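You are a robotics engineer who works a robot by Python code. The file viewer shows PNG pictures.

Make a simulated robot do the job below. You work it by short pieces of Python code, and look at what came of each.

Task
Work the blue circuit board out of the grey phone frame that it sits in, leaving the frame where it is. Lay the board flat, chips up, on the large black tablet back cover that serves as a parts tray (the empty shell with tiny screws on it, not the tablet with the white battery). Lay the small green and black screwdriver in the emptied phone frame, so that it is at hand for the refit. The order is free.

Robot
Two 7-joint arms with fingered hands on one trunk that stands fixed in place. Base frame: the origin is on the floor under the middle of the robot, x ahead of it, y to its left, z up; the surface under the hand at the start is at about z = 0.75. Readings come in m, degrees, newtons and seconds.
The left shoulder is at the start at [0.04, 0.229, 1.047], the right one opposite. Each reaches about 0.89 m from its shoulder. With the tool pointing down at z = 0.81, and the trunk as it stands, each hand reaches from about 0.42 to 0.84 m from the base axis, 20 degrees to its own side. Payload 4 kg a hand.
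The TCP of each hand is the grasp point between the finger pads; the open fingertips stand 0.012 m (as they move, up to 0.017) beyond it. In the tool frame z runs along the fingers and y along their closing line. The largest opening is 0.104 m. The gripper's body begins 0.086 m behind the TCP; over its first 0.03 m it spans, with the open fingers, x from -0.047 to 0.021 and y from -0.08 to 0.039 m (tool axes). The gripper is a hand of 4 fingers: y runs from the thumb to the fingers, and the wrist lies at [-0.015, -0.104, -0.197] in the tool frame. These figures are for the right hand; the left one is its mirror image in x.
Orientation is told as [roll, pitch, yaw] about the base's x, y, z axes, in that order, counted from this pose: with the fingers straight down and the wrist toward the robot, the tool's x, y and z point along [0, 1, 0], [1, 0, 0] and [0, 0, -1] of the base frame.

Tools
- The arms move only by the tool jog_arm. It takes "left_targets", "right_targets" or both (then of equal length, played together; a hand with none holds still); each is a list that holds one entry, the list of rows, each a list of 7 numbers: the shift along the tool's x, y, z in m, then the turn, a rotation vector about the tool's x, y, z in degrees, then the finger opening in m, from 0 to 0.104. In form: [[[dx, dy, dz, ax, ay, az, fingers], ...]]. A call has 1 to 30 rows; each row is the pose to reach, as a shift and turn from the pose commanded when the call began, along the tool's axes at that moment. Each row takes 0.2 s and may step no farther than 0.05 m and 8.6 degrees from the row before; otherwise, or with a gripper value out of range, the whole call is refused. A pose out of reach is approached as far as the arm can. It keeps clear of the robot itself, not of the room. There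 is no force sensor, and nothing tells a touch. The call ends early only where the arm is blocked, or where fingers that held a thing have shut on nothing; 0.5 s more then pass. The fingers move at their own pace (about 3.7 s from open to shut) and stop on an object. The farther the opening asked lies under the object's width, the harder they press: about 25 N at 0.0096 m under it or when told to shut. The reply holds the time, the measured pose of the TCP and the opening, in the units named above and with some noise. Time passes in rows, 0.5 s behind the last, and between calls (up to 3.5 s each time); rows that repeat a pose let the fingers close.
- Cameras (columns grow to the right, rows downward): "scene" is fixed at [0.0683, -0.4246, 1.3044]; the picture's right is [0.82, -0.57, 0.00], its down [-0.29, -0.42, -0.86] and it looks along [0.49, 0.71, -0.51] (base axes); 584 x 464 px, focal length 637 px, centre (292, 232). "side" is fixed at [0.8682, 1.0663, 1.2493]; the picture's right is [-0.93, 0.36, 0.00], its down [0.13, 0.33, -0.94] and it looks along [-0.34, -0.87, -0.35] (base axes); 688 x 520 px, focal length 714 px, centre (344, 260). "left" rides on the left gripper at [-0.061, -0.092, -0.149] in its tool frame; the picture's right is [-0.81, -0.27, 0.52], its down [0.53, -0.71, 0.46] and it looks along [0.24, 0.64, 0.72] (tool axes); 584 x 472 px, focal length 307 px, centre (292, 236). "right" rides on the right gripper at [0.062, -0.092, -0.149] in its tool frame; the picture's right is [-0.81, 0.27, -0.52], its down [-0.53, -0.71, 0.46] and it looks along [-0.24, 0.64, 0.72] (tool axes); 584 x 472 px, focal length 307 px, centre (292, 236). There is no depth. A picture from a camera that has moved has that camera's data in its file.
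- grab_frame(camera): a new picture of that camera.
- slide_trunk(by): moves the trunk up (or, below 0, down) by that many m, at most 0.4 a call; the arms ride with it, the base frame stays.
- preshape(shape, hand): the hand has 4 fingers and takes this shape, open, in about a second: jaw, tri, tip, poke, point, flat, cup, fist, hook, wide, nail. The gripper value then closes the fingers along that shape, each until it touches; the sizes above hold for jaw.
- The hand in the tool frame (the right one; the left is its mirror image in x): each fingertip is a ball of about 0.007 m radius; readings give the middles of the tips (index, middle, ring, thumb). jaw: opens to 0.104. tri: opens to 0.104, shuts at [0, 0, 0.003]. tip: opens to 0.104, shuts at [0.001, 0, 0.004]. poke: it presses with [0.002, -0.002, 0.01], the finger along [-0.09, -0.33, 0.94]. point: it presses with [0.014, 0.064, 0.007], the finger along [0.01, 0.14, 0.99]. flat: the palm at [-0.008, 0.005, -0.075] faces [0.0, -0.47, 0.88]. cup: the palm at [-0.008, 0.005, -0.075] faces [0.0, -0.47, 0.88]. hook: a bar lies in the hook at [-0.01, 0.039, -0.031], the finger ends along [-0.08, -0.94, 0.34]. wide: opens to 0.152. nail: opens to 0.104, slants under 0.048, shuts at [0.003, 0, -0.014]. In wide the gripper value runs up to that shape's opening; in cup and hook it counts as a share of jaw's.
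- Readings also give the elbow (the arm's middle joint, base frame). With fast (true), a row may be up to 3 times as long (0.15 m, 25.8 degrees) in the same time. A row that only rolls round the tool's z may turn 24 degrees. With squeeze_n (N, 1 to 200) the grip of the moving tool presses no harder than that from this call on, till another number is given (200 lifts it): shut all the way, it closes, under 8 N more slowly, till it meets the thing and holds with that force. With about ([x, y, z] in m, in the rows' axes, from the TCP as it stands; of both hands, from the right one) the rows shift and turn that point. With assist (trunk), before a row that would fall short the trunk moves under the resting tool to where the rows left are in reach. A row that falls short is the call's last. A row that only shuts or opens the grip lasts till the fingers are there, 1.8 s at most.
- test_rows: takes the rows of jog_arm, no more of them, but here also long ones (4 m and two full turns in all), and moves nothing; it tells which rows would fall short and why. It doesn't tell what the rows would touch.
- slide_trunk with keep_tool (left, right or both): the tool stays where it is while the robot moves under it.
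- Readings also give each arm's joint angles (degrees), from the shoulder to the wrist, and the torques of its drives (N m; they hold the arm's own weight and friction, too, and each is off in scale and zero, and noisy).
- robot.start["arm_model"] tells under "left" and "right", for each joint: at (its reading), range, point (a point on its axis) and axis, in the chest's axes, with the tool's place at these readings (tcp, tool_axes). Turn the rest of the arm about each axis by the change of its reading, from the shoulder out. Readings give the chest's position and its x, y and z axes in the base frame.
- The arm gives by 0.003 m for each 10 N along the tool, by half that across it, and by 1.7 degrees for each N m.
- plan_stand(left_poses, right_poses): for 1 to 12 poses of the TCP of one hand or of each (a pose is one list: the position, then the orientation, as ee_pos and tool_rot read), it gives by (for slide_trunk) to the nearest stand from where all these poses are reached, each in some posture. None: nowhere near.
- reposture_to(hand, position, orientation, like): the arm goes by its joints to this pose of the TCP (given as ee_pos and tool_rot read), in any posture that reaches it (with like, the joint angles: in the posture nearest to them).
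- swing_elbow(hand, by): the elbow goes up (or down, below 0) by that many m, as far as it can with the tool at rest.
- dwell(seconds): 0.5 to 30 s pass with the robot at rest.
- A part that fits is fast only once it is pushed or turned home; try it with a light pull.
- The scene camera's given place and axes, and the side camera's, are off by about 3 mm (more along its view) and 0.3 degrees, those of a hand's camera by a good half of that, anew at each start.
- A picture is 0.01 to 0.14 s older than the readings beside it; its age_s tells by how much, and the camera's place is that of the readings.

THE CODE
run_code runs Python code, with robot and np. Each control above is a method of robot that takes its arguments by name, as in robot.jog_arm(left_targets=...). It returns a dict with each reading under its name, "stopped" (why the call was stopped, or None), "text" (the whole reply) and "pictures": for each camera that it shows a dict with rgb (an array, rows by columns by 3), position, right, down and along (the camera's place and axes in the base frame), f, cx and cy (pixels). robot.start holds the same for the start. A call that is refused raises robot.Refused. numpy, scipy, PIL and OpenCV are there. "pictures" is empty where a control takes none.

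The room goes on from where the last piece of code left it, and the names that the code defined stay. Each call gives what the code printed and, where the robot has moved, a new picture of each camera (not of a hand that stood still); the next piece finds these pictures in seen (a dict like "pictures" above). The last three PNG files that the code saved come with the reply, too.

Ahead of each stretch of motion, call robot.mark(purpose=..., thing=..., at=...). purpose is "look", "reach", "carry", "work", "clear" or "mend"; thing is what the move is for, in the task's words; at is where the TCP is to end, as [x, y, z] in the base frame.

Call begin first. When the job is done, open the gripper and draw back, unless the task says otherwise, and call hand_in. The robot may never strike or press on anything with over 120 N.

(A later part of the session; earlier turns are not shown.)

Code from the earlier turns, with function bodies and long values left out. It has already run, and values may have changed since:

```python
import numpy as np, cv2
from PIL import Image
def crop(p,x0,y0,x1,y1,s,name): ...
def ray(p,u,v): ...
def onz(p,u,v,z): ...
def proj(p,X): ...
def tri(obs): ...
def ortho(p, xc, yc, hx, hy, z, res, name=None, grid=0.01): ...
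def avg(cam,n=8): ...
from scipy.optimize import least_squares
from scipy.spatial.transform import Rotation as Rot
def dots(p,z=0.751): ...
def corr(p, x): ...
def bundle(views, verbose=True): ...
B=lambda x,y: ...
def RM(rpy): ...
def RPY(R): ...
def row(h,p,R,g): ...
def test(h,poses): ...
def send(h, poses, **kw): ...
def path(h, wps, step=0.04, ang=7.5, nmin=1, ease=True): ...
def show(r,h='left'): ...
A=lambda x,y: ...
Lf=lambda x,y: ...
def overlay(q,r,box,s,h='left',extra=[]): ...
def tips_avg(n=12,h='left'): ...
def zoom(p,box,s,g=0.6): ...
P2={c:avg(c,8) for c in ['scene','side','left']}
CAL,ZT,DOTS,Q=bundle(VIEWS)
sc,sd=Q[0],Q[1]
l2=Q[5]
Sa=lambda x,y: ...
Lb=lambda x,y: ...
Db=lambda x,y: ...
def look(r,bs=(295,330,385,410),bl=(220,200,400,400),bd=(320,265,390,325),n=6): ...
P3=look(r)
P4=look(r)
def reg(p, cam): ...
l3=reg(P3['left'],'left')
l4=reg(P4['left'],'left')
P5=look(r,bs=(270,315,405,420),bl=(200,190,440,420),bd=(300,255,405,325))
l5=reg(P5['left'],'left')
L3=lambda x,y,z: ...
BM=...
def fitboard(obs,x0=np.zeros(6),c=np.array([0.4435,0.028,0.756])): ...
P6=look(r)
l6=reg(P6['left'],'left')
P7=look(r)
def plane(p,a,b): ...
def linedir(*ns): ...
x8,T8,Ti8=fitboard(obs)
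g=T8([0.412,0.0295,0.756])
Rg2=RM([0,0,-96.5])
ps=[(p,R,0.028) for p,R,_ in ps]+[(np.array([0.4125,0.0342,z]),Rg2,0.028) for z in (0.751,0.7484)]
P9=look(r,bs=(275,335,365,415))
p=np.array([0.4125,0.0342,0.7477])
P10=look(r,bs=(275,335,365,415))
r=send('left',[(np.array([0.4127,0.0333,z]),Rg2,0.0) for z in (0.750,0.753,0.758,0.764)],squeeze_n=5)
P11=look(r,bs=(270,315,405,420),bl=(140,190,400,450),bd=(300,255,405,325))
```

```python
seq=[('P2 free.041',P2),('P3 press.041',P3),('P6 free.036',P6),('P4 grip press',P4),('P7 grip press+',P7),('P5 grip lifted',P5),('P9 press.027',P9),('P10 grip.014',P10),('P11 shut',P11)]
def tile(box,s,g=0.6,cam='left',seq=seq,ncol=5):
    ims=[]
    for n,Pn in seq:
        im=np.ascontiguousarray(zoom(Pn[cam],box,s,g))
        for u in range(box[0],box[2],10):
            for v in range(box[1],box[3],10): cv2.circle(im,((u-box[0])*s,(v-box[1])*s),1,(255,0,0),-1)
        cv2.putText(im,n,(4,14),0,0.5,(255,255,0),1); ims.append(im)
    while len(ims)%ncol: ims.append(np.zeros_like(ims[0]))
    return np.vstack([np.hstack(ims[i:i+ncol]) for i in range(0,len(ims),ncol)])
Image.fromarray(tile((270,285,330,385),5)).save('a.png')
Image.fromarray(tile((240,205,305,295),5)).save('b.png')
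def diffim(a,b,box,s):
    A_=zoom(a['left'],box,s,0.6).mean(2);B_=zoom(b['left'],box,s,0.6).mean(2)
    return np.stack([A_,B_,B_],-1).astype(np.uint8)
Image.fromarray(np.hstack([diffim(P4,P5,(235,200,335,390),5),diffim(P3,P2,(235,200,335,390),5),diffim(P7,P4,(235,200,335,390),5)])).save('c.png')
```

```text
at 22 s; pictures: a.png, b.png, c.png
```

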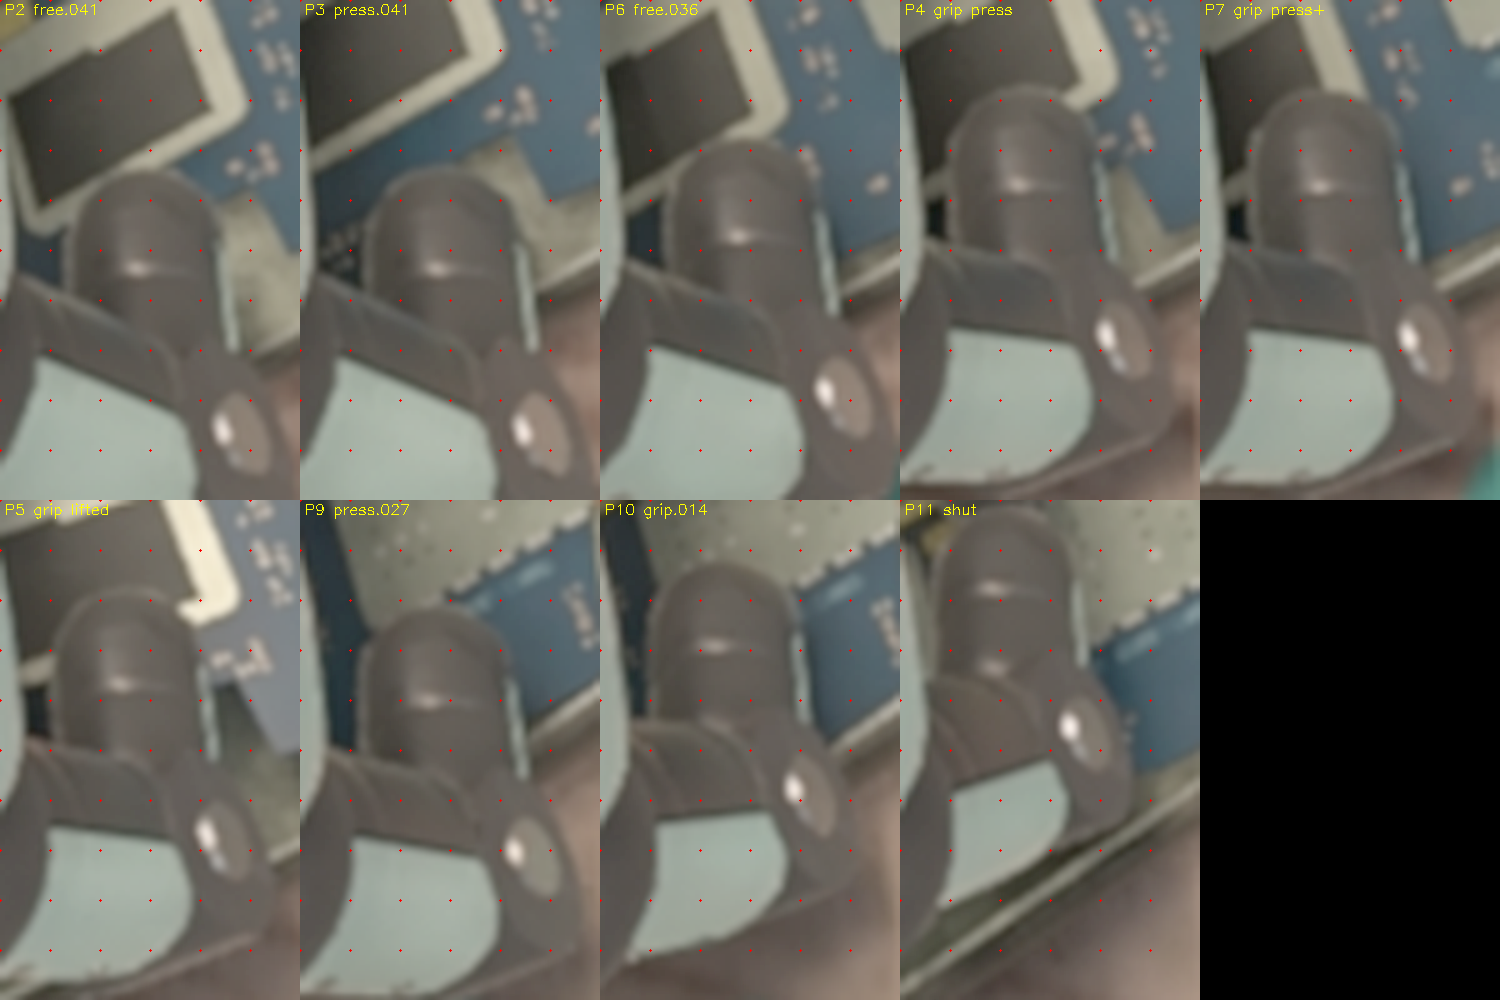

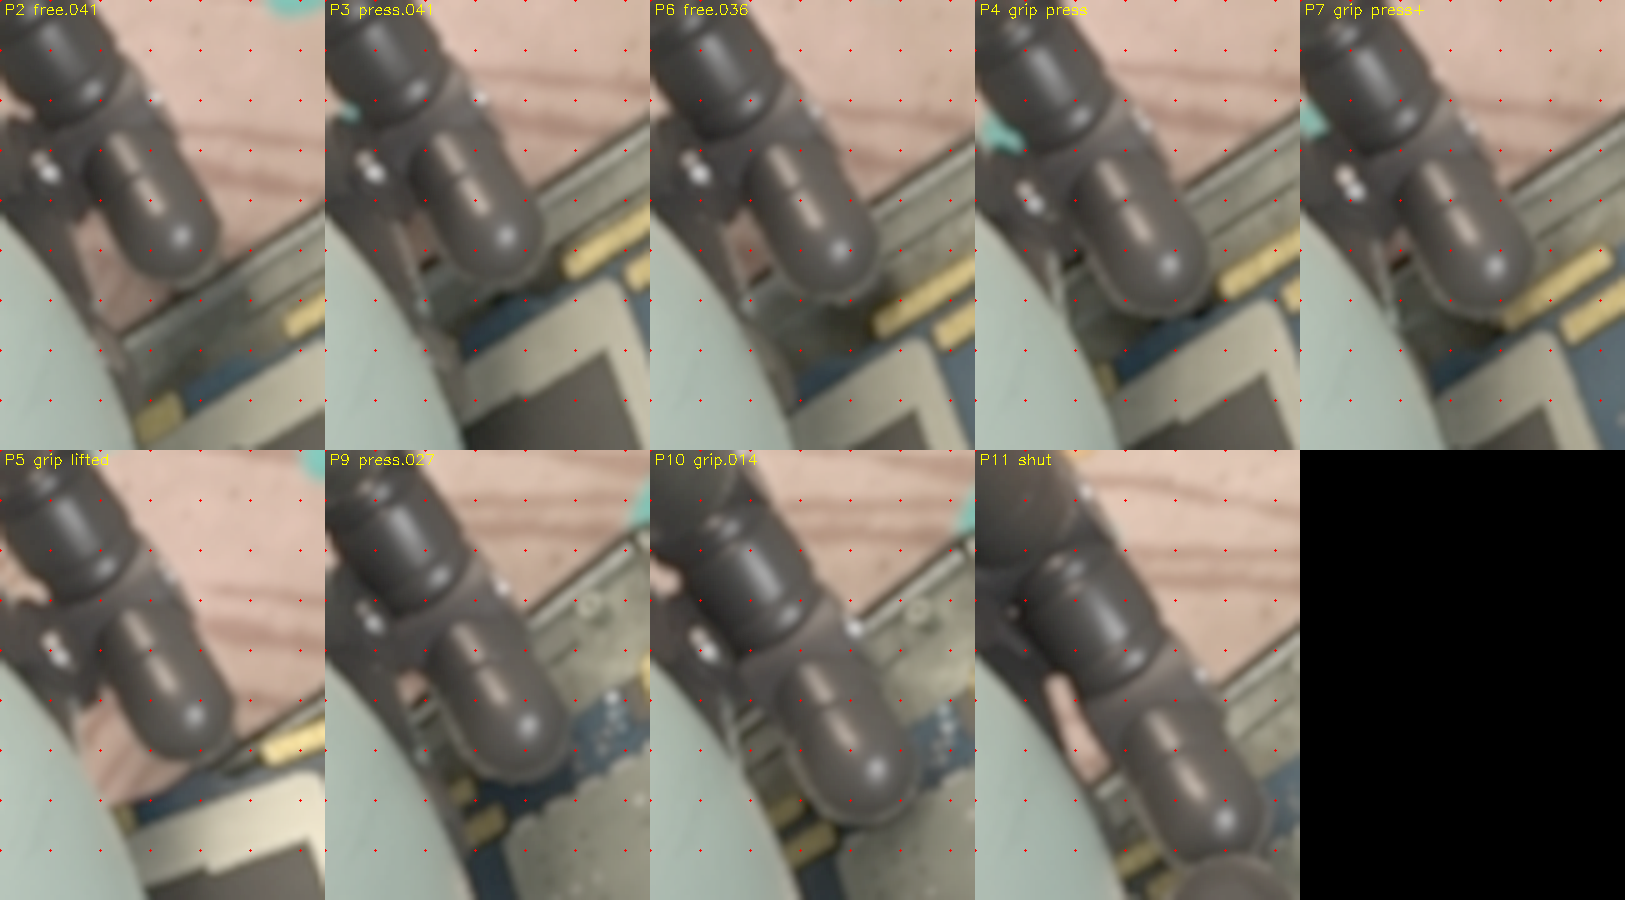

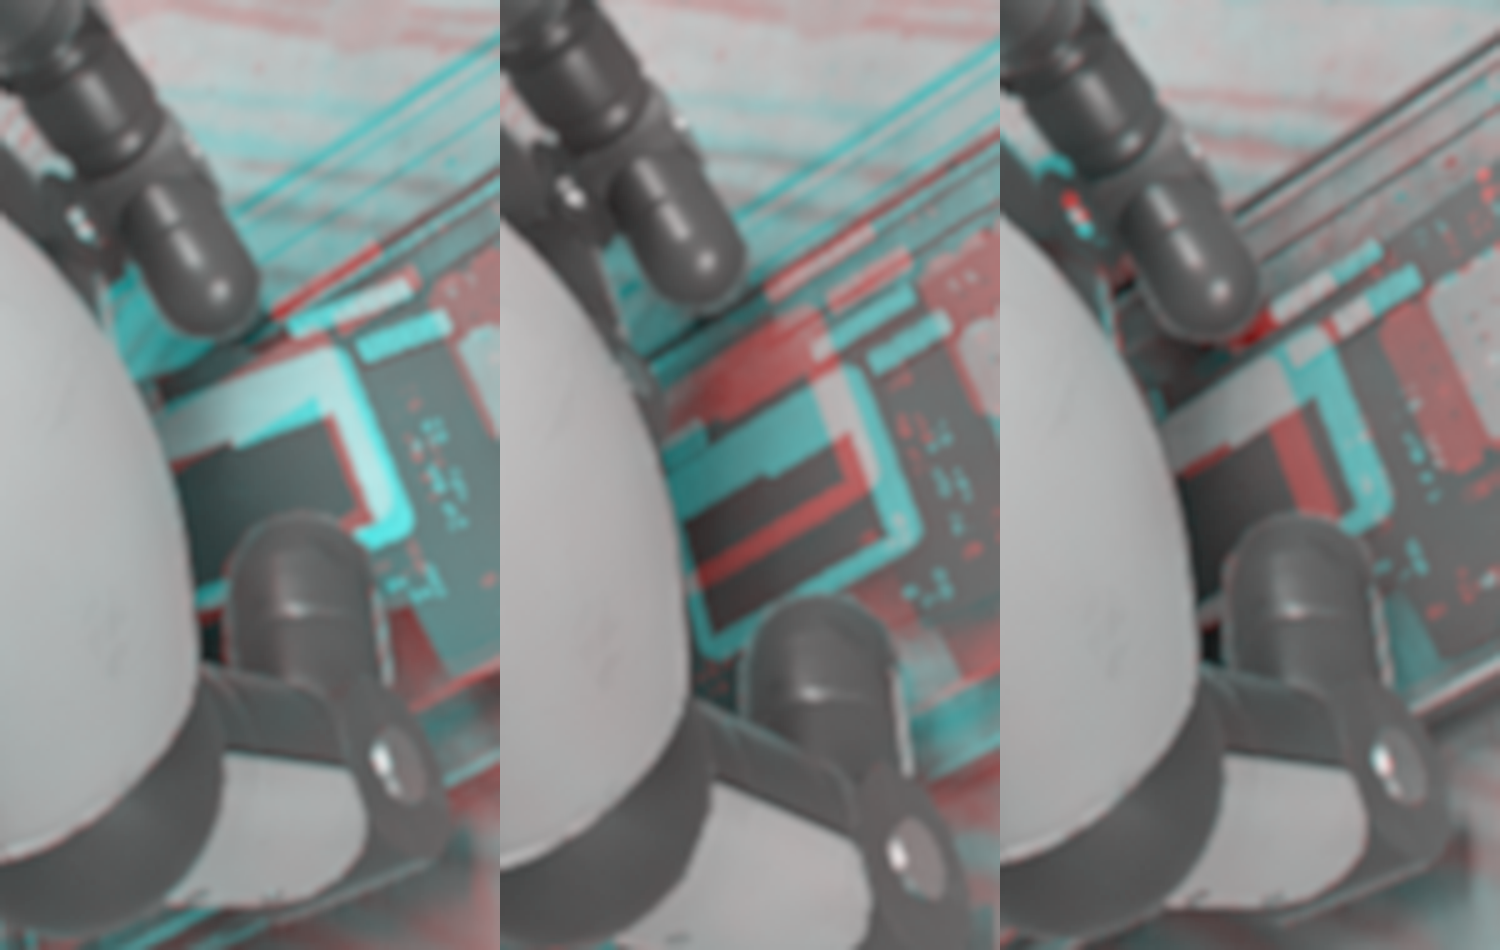

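```python
l7=reg(P7['left'],'left'); l9=reg(P9['left'],'left'); l10=reg(P10['left'],'left'); l11=reg(P11['left'],'left')
def camtool(q): # hand pose from the registered camera
    return q['position']
for n,l_,Pn in [('2',l2,P2),('3',l3,P3),('4',l4,P4),('5',l5,P5),('6',l6,P6),('7',l7,P7),('9',l9,P9),('10',l10,P10),('11',l11,P11)]:
    # a point fixed to the camera near the nails
    Rc=np.stack([l_['right'],l_['down'],l_['along']],1)
    if n=='2': ref=Rc.T@(np.array([0.442,0.028,0.7762])-l_['position'])
    print(n,l_['position']+Rc@ref)
s10=P10['scene']
BM['sim near L']=L3(960,325,0.7575); BM['sim near R']=L3(853,165,0.7575); BM['sim far L']=L3(668,503,0.7575); BM['h1']=L3(772,273,0.7575); BM['h2']=L3(815,350,0.7575);BM['h3']=L3(864,255,0.7575)
print({k:BM[k] for k in ['sim near L','sim near R','sim far L','sim c']})
ol=[('gold near',539,316),('h1',508,467),('h2',537,546),('h3',587,451),('sim near L',668,527),('sim near R',598,355),('sim c',342,497)]
os_=[('gold near',346,699),('near corner',160,412)]
obs=[(k,l10,np.array([220+x/6,200+y/6])) for k,x,y in ol]+[(k,s10,np.array([275+x/12,335+y/12])) for k,x,y in os_]
x10,T10,Ti10=fitboard(obs)
for n,a,b in [('thumb',(348,393),(447,668)),('index',(492,575),(378,401)),('tpin',(190,220),(553,862)),('ipin',(517,678),(365,243))]:
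    X,e=tri([(s10,275+a[0]/12,335+a[1]/12),(l10,220+b[0]/6,200+b[1]/6)]); print(n,X,Ti10(X),e[0])
s11=P11['scene']
Image.fromarray(np.hstack([ortho(l11,0.45,0.03,0.08,0.045,0.756,0.00016),ortho(s11,0.45,0.03,0.08,0.045,0.756,0.00016)])).save('a.png')
Image.fromarray(zoom(P3['left'],(280,205,400,335),9,0.8)).save('b.png')
Image.fromarray(np.vstack([zoom(P5['scene'],(285,340,355,400),14,0.7)])).save('c.png')
```

```text
reg 8 [-0.0003 -0.0004  0.0005  0.0009  0.0017  0.0004]
reg 4 [-0.0005  0.0002  0.0001  0.0024  0.0017  0.0034]
reg 5 [-0.      0.0007 -0.0007  0.0001  0.001   0.0017]
reg 6 [-0.      0.0002 -0.0001 -0.0003  0.0015  0.0022]
2 [0.442  0.028  0.7762]
3 [0.4441 0.0301 0.764 ]
4 [0.4444 0.0298 0.7629]
5 [0.4441 0.0298 0.7852]
6 [0.4377 0.0309 0.7681]
7 [0.437  0.0295 0.7629]
9 [0.4106 0.0344 0.7641]
10 [0.4106 0.0334 0.764 ]
11 [0.411  0.0333 0.7789]
{'sim near L': array([0.3909, 0.0394, 0.7575]), 'sim near R': array([0.3915, 0.0192, 0.7575]), 'sim far L': array([0.4207, 0.0397, 0.7575]), 'sim c': array([0.4204, 0.0185, 0.7577])}
shift [-0.0029  0.0018  0.001 ] rot [ 1.7319 -1.5761 -7.094 ] rms 0.45595590601171726
thumb [0.4115 0.0495 0.7637] [0.4124 0.0442 0.763 ] 0.0001566050719143027
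index [0.4074 0.0204 0.7634] [0.4119 0.0147 0.7636] 0.0005923160882945678
tpin [0.4077 0.073  0.7714] [0.4059 0.0672 0.7701] 0.00023595585177869815
ipin [0.3999 0.0055 0.7661] [ 0.4064 -0.0008  0.767 ] 0.00011142130659412645
at 22 s; pictures: a.png, b.png, c.png
```

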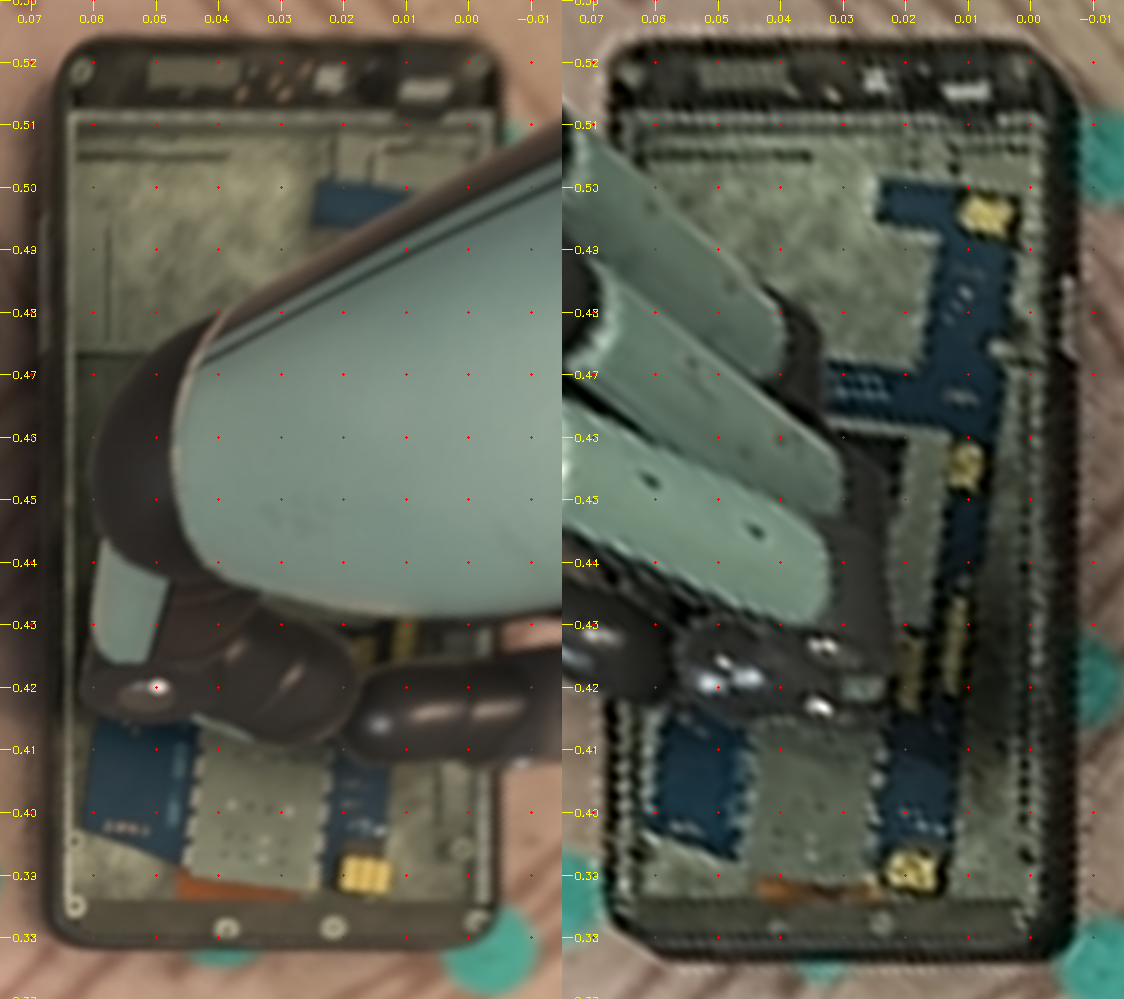

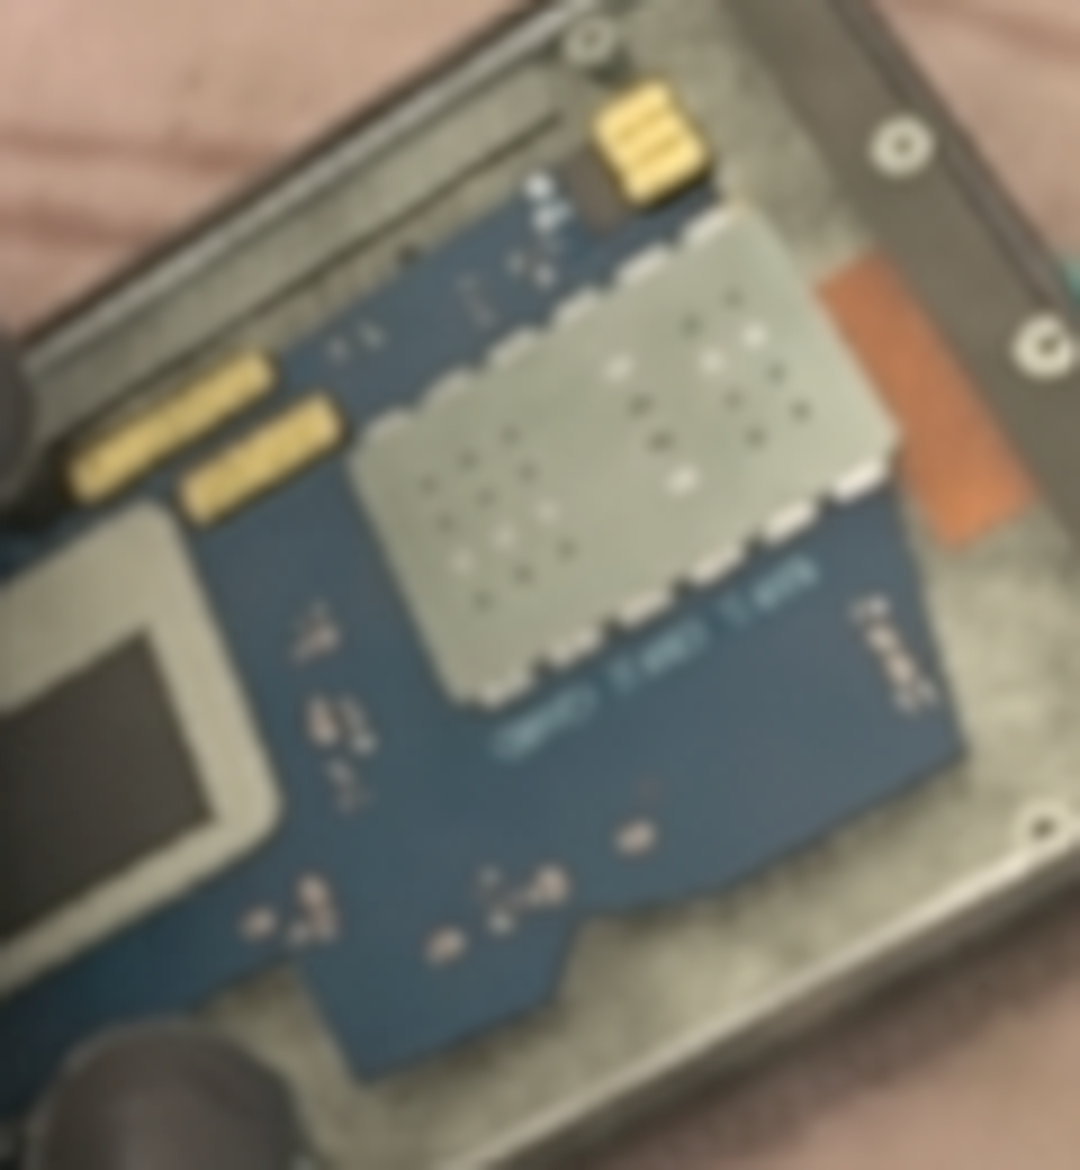

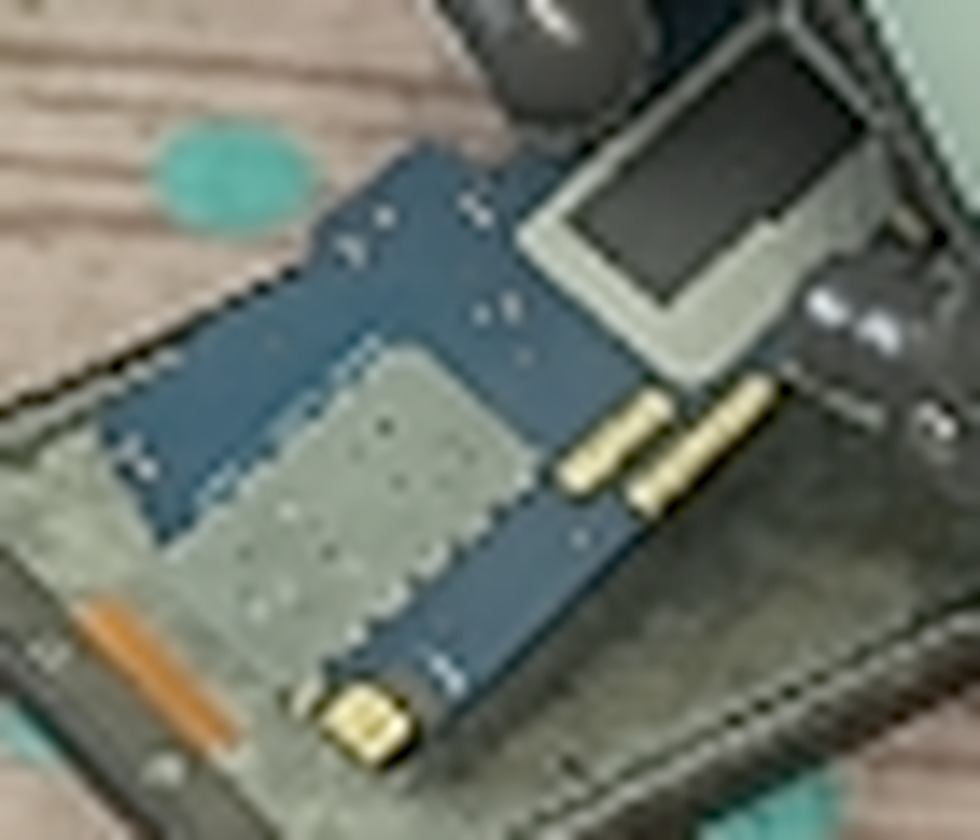

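```python
ol=[('gold near',724,280),('h1',705,373),('h2',724,423),('h3',756,363),('sim near L',805,414),('near corner',820,548)]
os_=[('gold near',277,636),('near corner',150,443),('gold long',501,562),('gold short',449,546)]
A=lambda x,y:(sc,268+x/8,325+y/8)
BM['gold far']=onz(*A(880,273),0.758); BM['gold mid']=onz(*A(688,384),0.758)
os_+=[('gold far',872,401),('gold mid',656,492)]
obs=[(k,l11,np.array([140+x/4,190+y/4])) for k,x,y in ol]+[(k,s11,np.array([270+x/8,315+y/8])) for k,x,y in os_]
def fitflat(obs,z=0,x0=(0,0,0),c=np.array([0.4435,0.028,0.756])):
    def T(x,X): return Rot.from_rotvec([0,0,x[2]]).apply(X-c)+c+[x[0],x[1],z]
    s=least_squares(lambda x:np.concatenate([proj(p,T(x,BM[k]))-uv for k,p,uv in obs]),x0)
    print('shift',s.x[:2],'yaw',np.degrees(s.x[2]),'rms',np.sqrt(np.mean(s.fun**2)))
    return s.x,(lambda X:T(s.x,np.array(X))),(lambda X:Rot.from_rotvec([0,0,-s.x[2]]).apply(np.array(X)-c-[s.x[0],s.x[1],z])+c)
x11,T11,Ti11=fitflat(obs)
print('shield sides',L3(380,412,0.758),L3(420,660,0.758),'near',L3(512,465,0.758),'gold long end',L3(412,352,0.758))
g=T11([0.446,0.0275,0.756]); print(g)
rpy=[0,1.6,-90.7+np.degrees(x11[2])]
Rg3=RM(rpy); print('tool y in base',Rg3[:,1])
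NM=np.array([-0.0022,-0.0002,-0.0065])   # middle between the nail tips, tool frame
tcp=g-Rg3@NM; print(rpy,tcp)
```

```text
shift [-0.0032 -0.0009] yaw -7.853948769560752 rms 0.38362324588980923
shield sides [0.4441 0.0142 0.758 ] [0.4482 0.0409 0.758 ] near [0.433 0.028 0.758] gold long end [0.4386 0.01   0.758 ]
[0.4427 0.0262 0.756 ]
tool y in base [-0.1487 -0.9885 -0.0279]
[0, 1.6, np.float64(-98.55394876956075)] [0.4449 0.0259 0.7495]
at 22 s; pictures: none, as the robot has not moved
```

```python
rpy=[0,-1.6,-98.5]; Rg3=RM(rpy); tcp=g-Rg3@NM; print(tcp,Rg3[:,1])
robot.mark(purpose='mend',thing='blue circuit board',at=[float(v) for v in tcp])
ps=path('left',[([0.440,0.0268,0.7595],[0,-1.4,-98.2],0.029),([tcp[0]+0.0005,tcp[1],0.7535],rpy,0.029)],step=0.009,nmin=5)
ps=[(p,R,0.029) for p,R,_ in ps]
r=send('left',ps,squeeze_n=5); show(r); R12=r
P12=look(r)
```

```text
[0.4448 0.0255 0.7495] [-0.1478 -0.9886  0.0279]
t 23.8 pos [0.4463 0.0265 0.7533] rot [-0.3, -1.3, -98.5] gap 0.0282 cmd [0.4453 0.0255 0.7535]
 tips tool [[-0.0018, 0.0217, -0.0127], [0.009, -0.0037, -0.0468], [0.0251, -0.0075, -0.0542], [-0.0023, -0.0219, -0.0153]]
 tips base [[0.4414, 0.0056, 0.7665], [0.4561, 0.0298, 0.8], [0.4727, 0.0314, 0.8072], [0.4474, 0.0488, 0.7681]]
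 q [48.0, 28.4, -50.8, 106.2, 80.6, -81.6, -37.4] tau [17.14, 0.69, 6.58, 3.33, 0.73, 0.72, 0.14] elbow [0.2867, 0.3701, 0.8516] chest [0.0145, 0.0005, 1.0463]
at 24 s; pictures: scene, left, side, a.png, b.png, c.png
```

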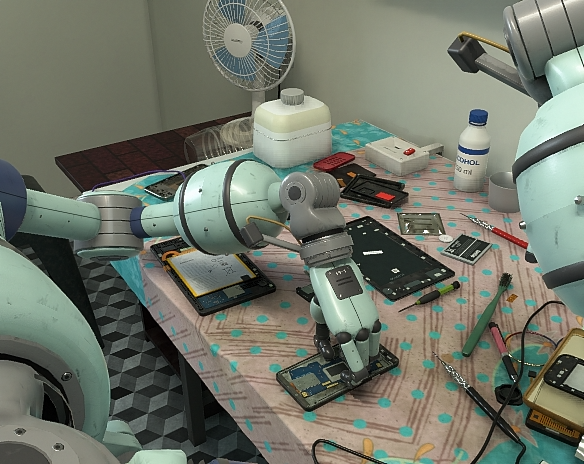

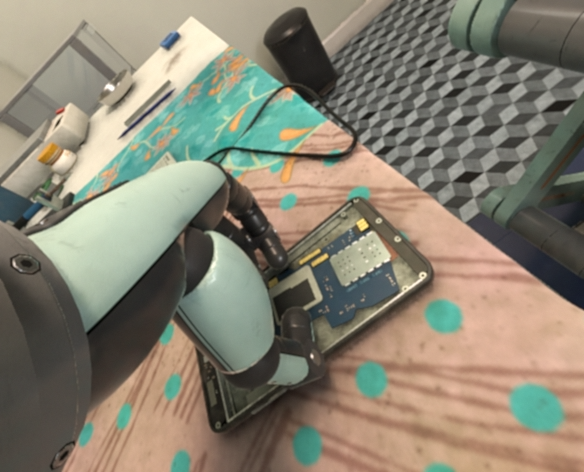

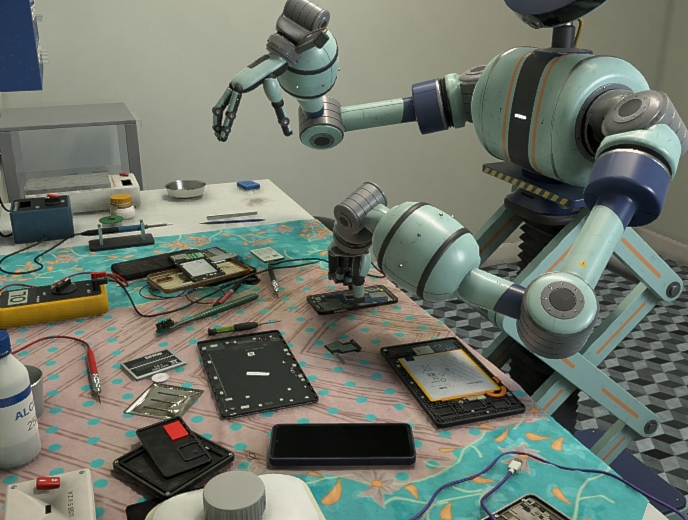

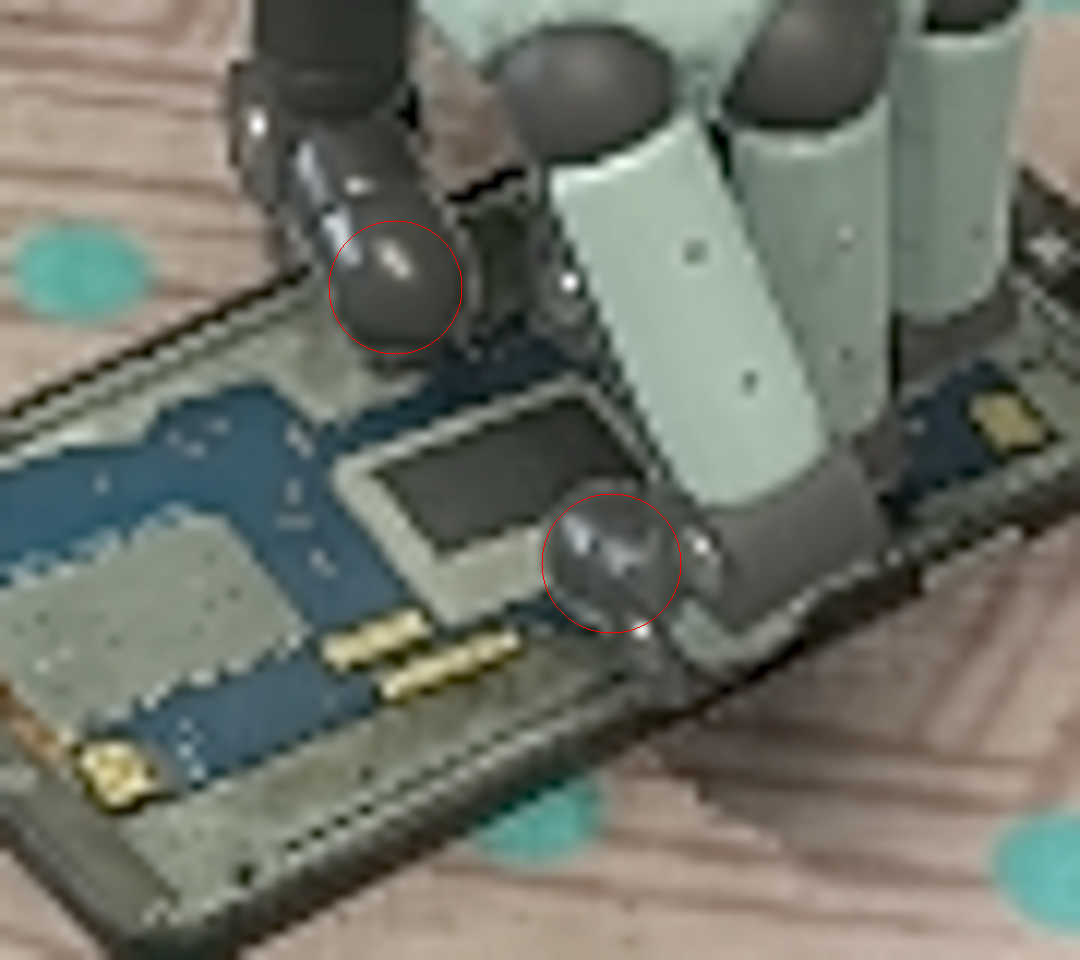

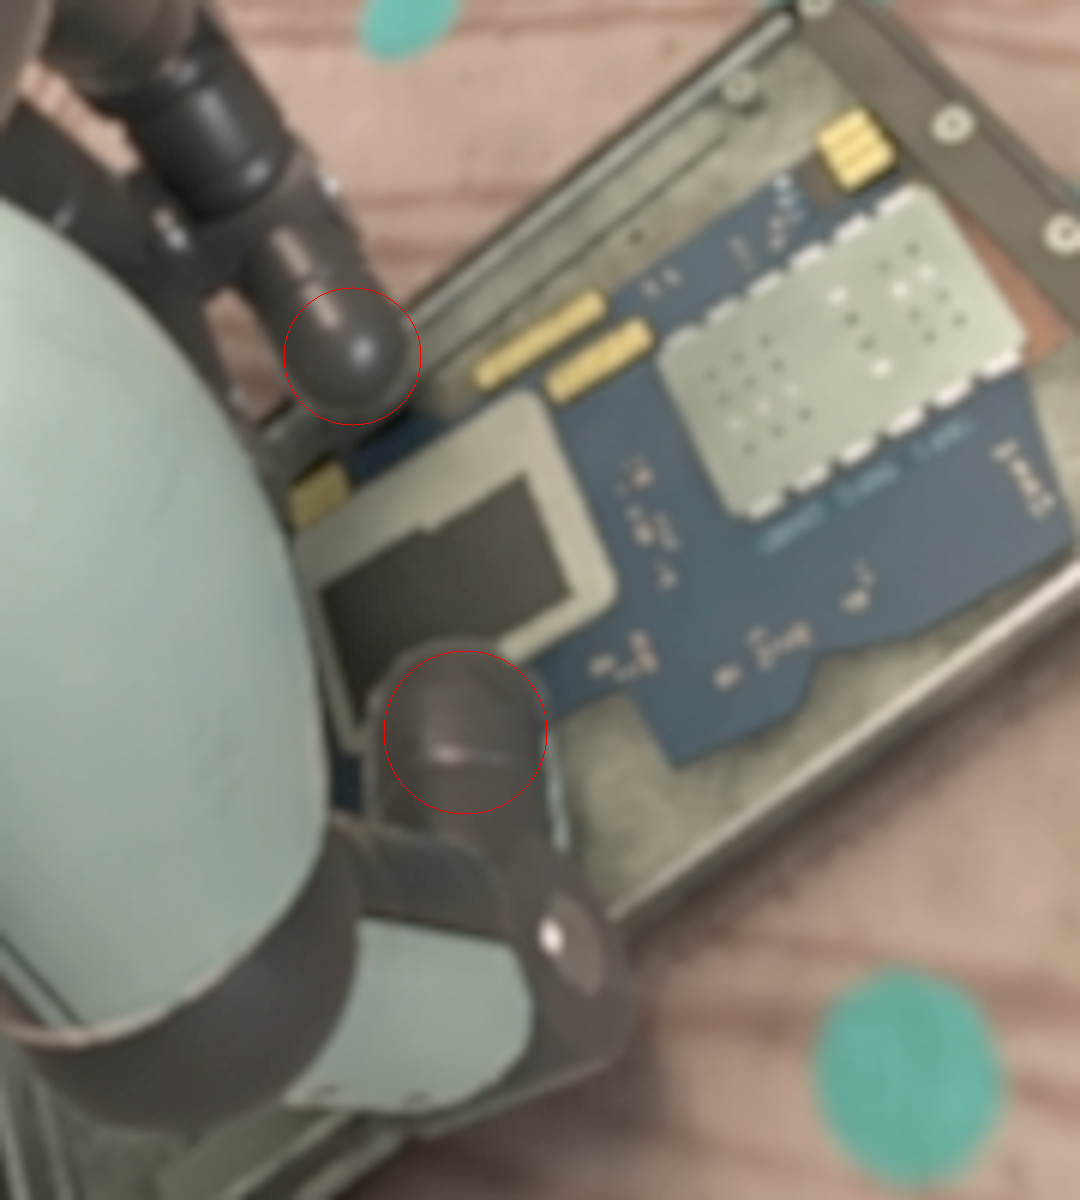

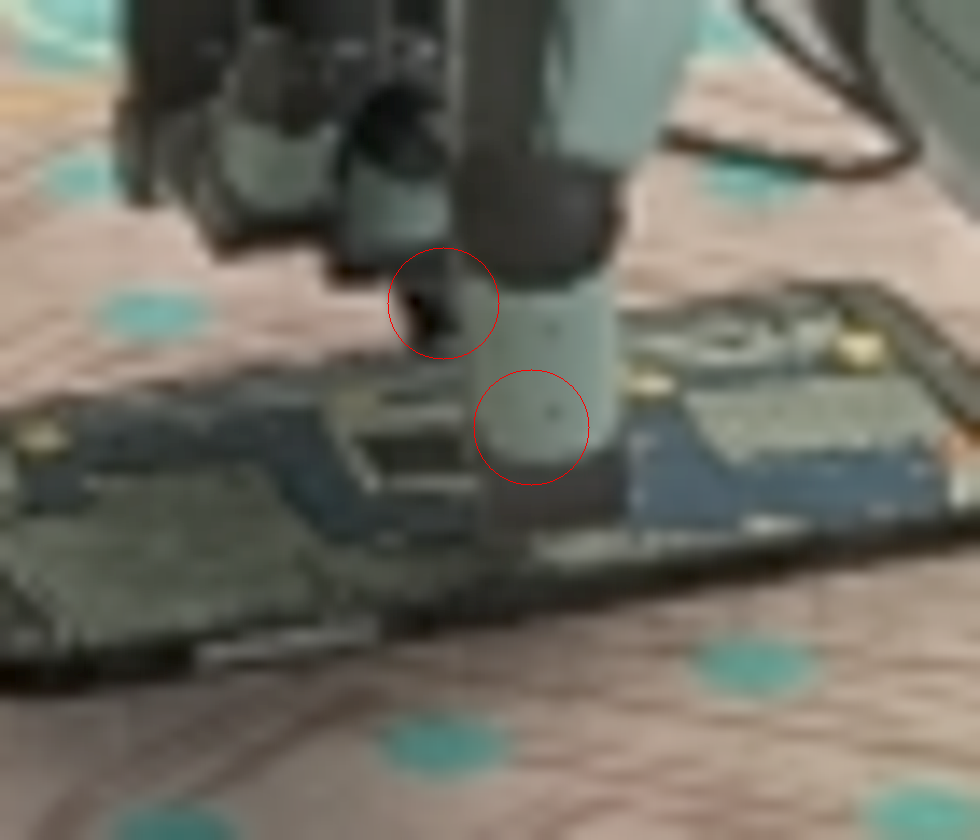

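```python
l12=reg(P12['left'],'left'); s12=P12['scene']
ol=[('notch corner',678,770),('chip c',526,474),('chip c1',573,596),('gold near',856,150),('gold long',539,339),('gold short',598,361),('kink',819,657),('h1',839,296),('h2',881,368),('h3',926,273)]
os_=[('notch corner',262,377),('chip c',440,556),('chip c1',373,469),('gold near',117,773),('gold long',451,664),('gold short',376,640)]
obs=[(k,l12,np.array([220+x/6,200+y/6])) for k,x,y in ol]+[(k,s12,np.array([295+x/12,330+y/12])) for k,x,y in os_]
x12,T12,Ti12=fitflat(obs)
for n,a,b in [('thumb',(398,285),(457,724)),('index',(612,549),(348,341))]:
    X,e=tri([(s12,295+a[0]/12,330+a[1]/12),(l12,220+b[0]/6,200+b[1]/6)]); print(n,X,Ti12(X),e[0])
def refpt(l_): return l_['position']+np.stack([l_['right'],l_['down'],l_['along']],1)@ref
print(refpt(l12),Ti12(refpt(l12)))
Image.fromarray(np.hstack([diffim(P9,P12,(235,200,335,390),6)])).save('c.png')
```

```text
reg 10 [-0.0002 -0.0001 -0.0006  0.0007  0.0008  0.0011]
shift [-0.0029 -0.0004] yaw -7.438730418265679 rms 0.4104596553607287
thumb [0.4474 0.0482 0.769 ] [0.4476 0.0493 0.769 ] 0.00015103473861878975
index [0.4407 0.0052 0.7687] [0.4465 0.0058 0.7687] 0.00037860121213224916
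[0.4449 0.0264 0.7687] [0.4479 0.0274 0.7687]
at 24 s; pictures: c.png
```

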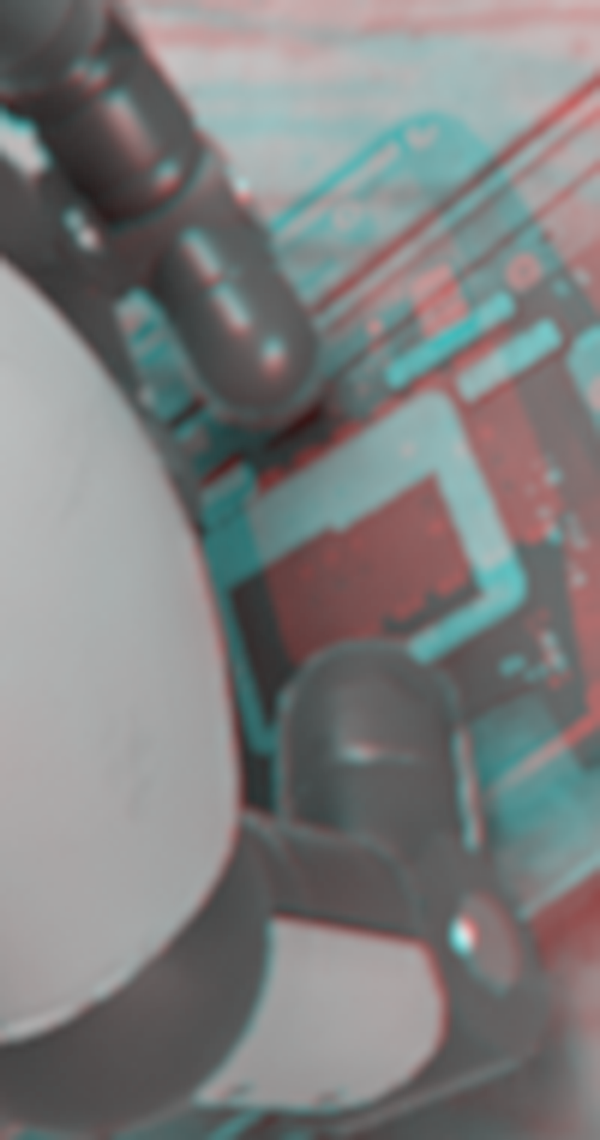

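```python
robot.mark(purpose='reach',thing='blue circuit board',at=[0.445,0.0255,0.749])
Rg3=RM([0,-1.7,-98.2])
p=np.array([0.4451,0.0255,0.7474])
r=send('left',[(p+[0,0,0.0025],Rg3,0.029),(p,Rg3,0.029)]); show(r)
P13={'left':corr(avg('left',6),CAL['left'])}; l13=reg(P13['left'],'left'); print(refpt(l13),Ti12(refpt(l13)))
r=send('left',[(p,Rg3,0.0)],squeeze_n=5); show(r); R14=r
P14=look(r); l14=reg(P14['left'],'left'); print(refpt(l14),Ti12(refpt(l14)))
Image.fromarray(np.hstack([diffim(P13,P12,(235,200,335,390),6),diffim(P14,P13,(235,200,335,390),6)])).save('c.png')
```

```text
t 24.5 pos [0.4458 0.0267 0.7489] rot [0.0, -1.4, -98.2] gap 0.0285 cmd [0.4451 0.0255 0.7474]
 tips tool [[-0.002, 0.0215, -0.0141], [0.009, -0.0037, -0.0468], [0.0251, -0.0075, -0.0542], [-0.0023, -0.0219, -0.0153]]
 tips base [[0.4408, 0.0061, 0.7635], [0.4554, 0.0302, 0.7956], [0.4719, 0.0319, 0.8029], [0.4467, 0.0491, 0.7637]]
 q [47.4, 28.6, -50.9, 106.3, 80.1, -81.0, -37.6] tau [16.86, 1.18, 6.24, 2.82, 0.58, 0.51, 0.07] elbow [0.2852, 0.3708, 0.8499] chest [0.0144, 0.0003, 1.0463]
reg 8 [ 0.0005  0.     -0.0012  0.0003  0.0009  0.0018]
[0.4447 0.0269 0.764 ] [0.4477 0.0278 0.764 ]
t 25.8 pos [0.4456 0.0266 0.749 ] rot [-0.1, -1.5, -98.2] gap 0.0207 cmd [0.4451 0.0255 0.7474]
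 tips tool [[-0.0027, 0.0171, -0.0129], [0.0084, -0.0041, -0.0526], [0.0253, -0.0069, -0.0617], [-0.0024, -0.0192, -0.0154]]
 tips base [[0.4406, 0.0104, 0.7623], [0.4548, 0.0308, 0.8015], [0.472, 0.0314, 0.8105], [0.446, 0.0463, 0.7639]]
 q [47.4, 28.6, -50.9, 106.3, 80.1, -80.9, -37.6] tau [15.2, 1.42, 5.74, 2.37, 0.47, 0.58, 0.07] elbow [0.2841, 0.3731, 0.852] chest [0.0143, 0.0004, 1.0463]
reg 8 [ 0.0005  0.0001 -0.0012  0.0004  0.0011  0.0016]
[0.4445 0.0268 0.7641] [0.4475 0.0277 0.7641]
at 26 s; pictures: scene, left, side, a.png, b.png, c.png
```

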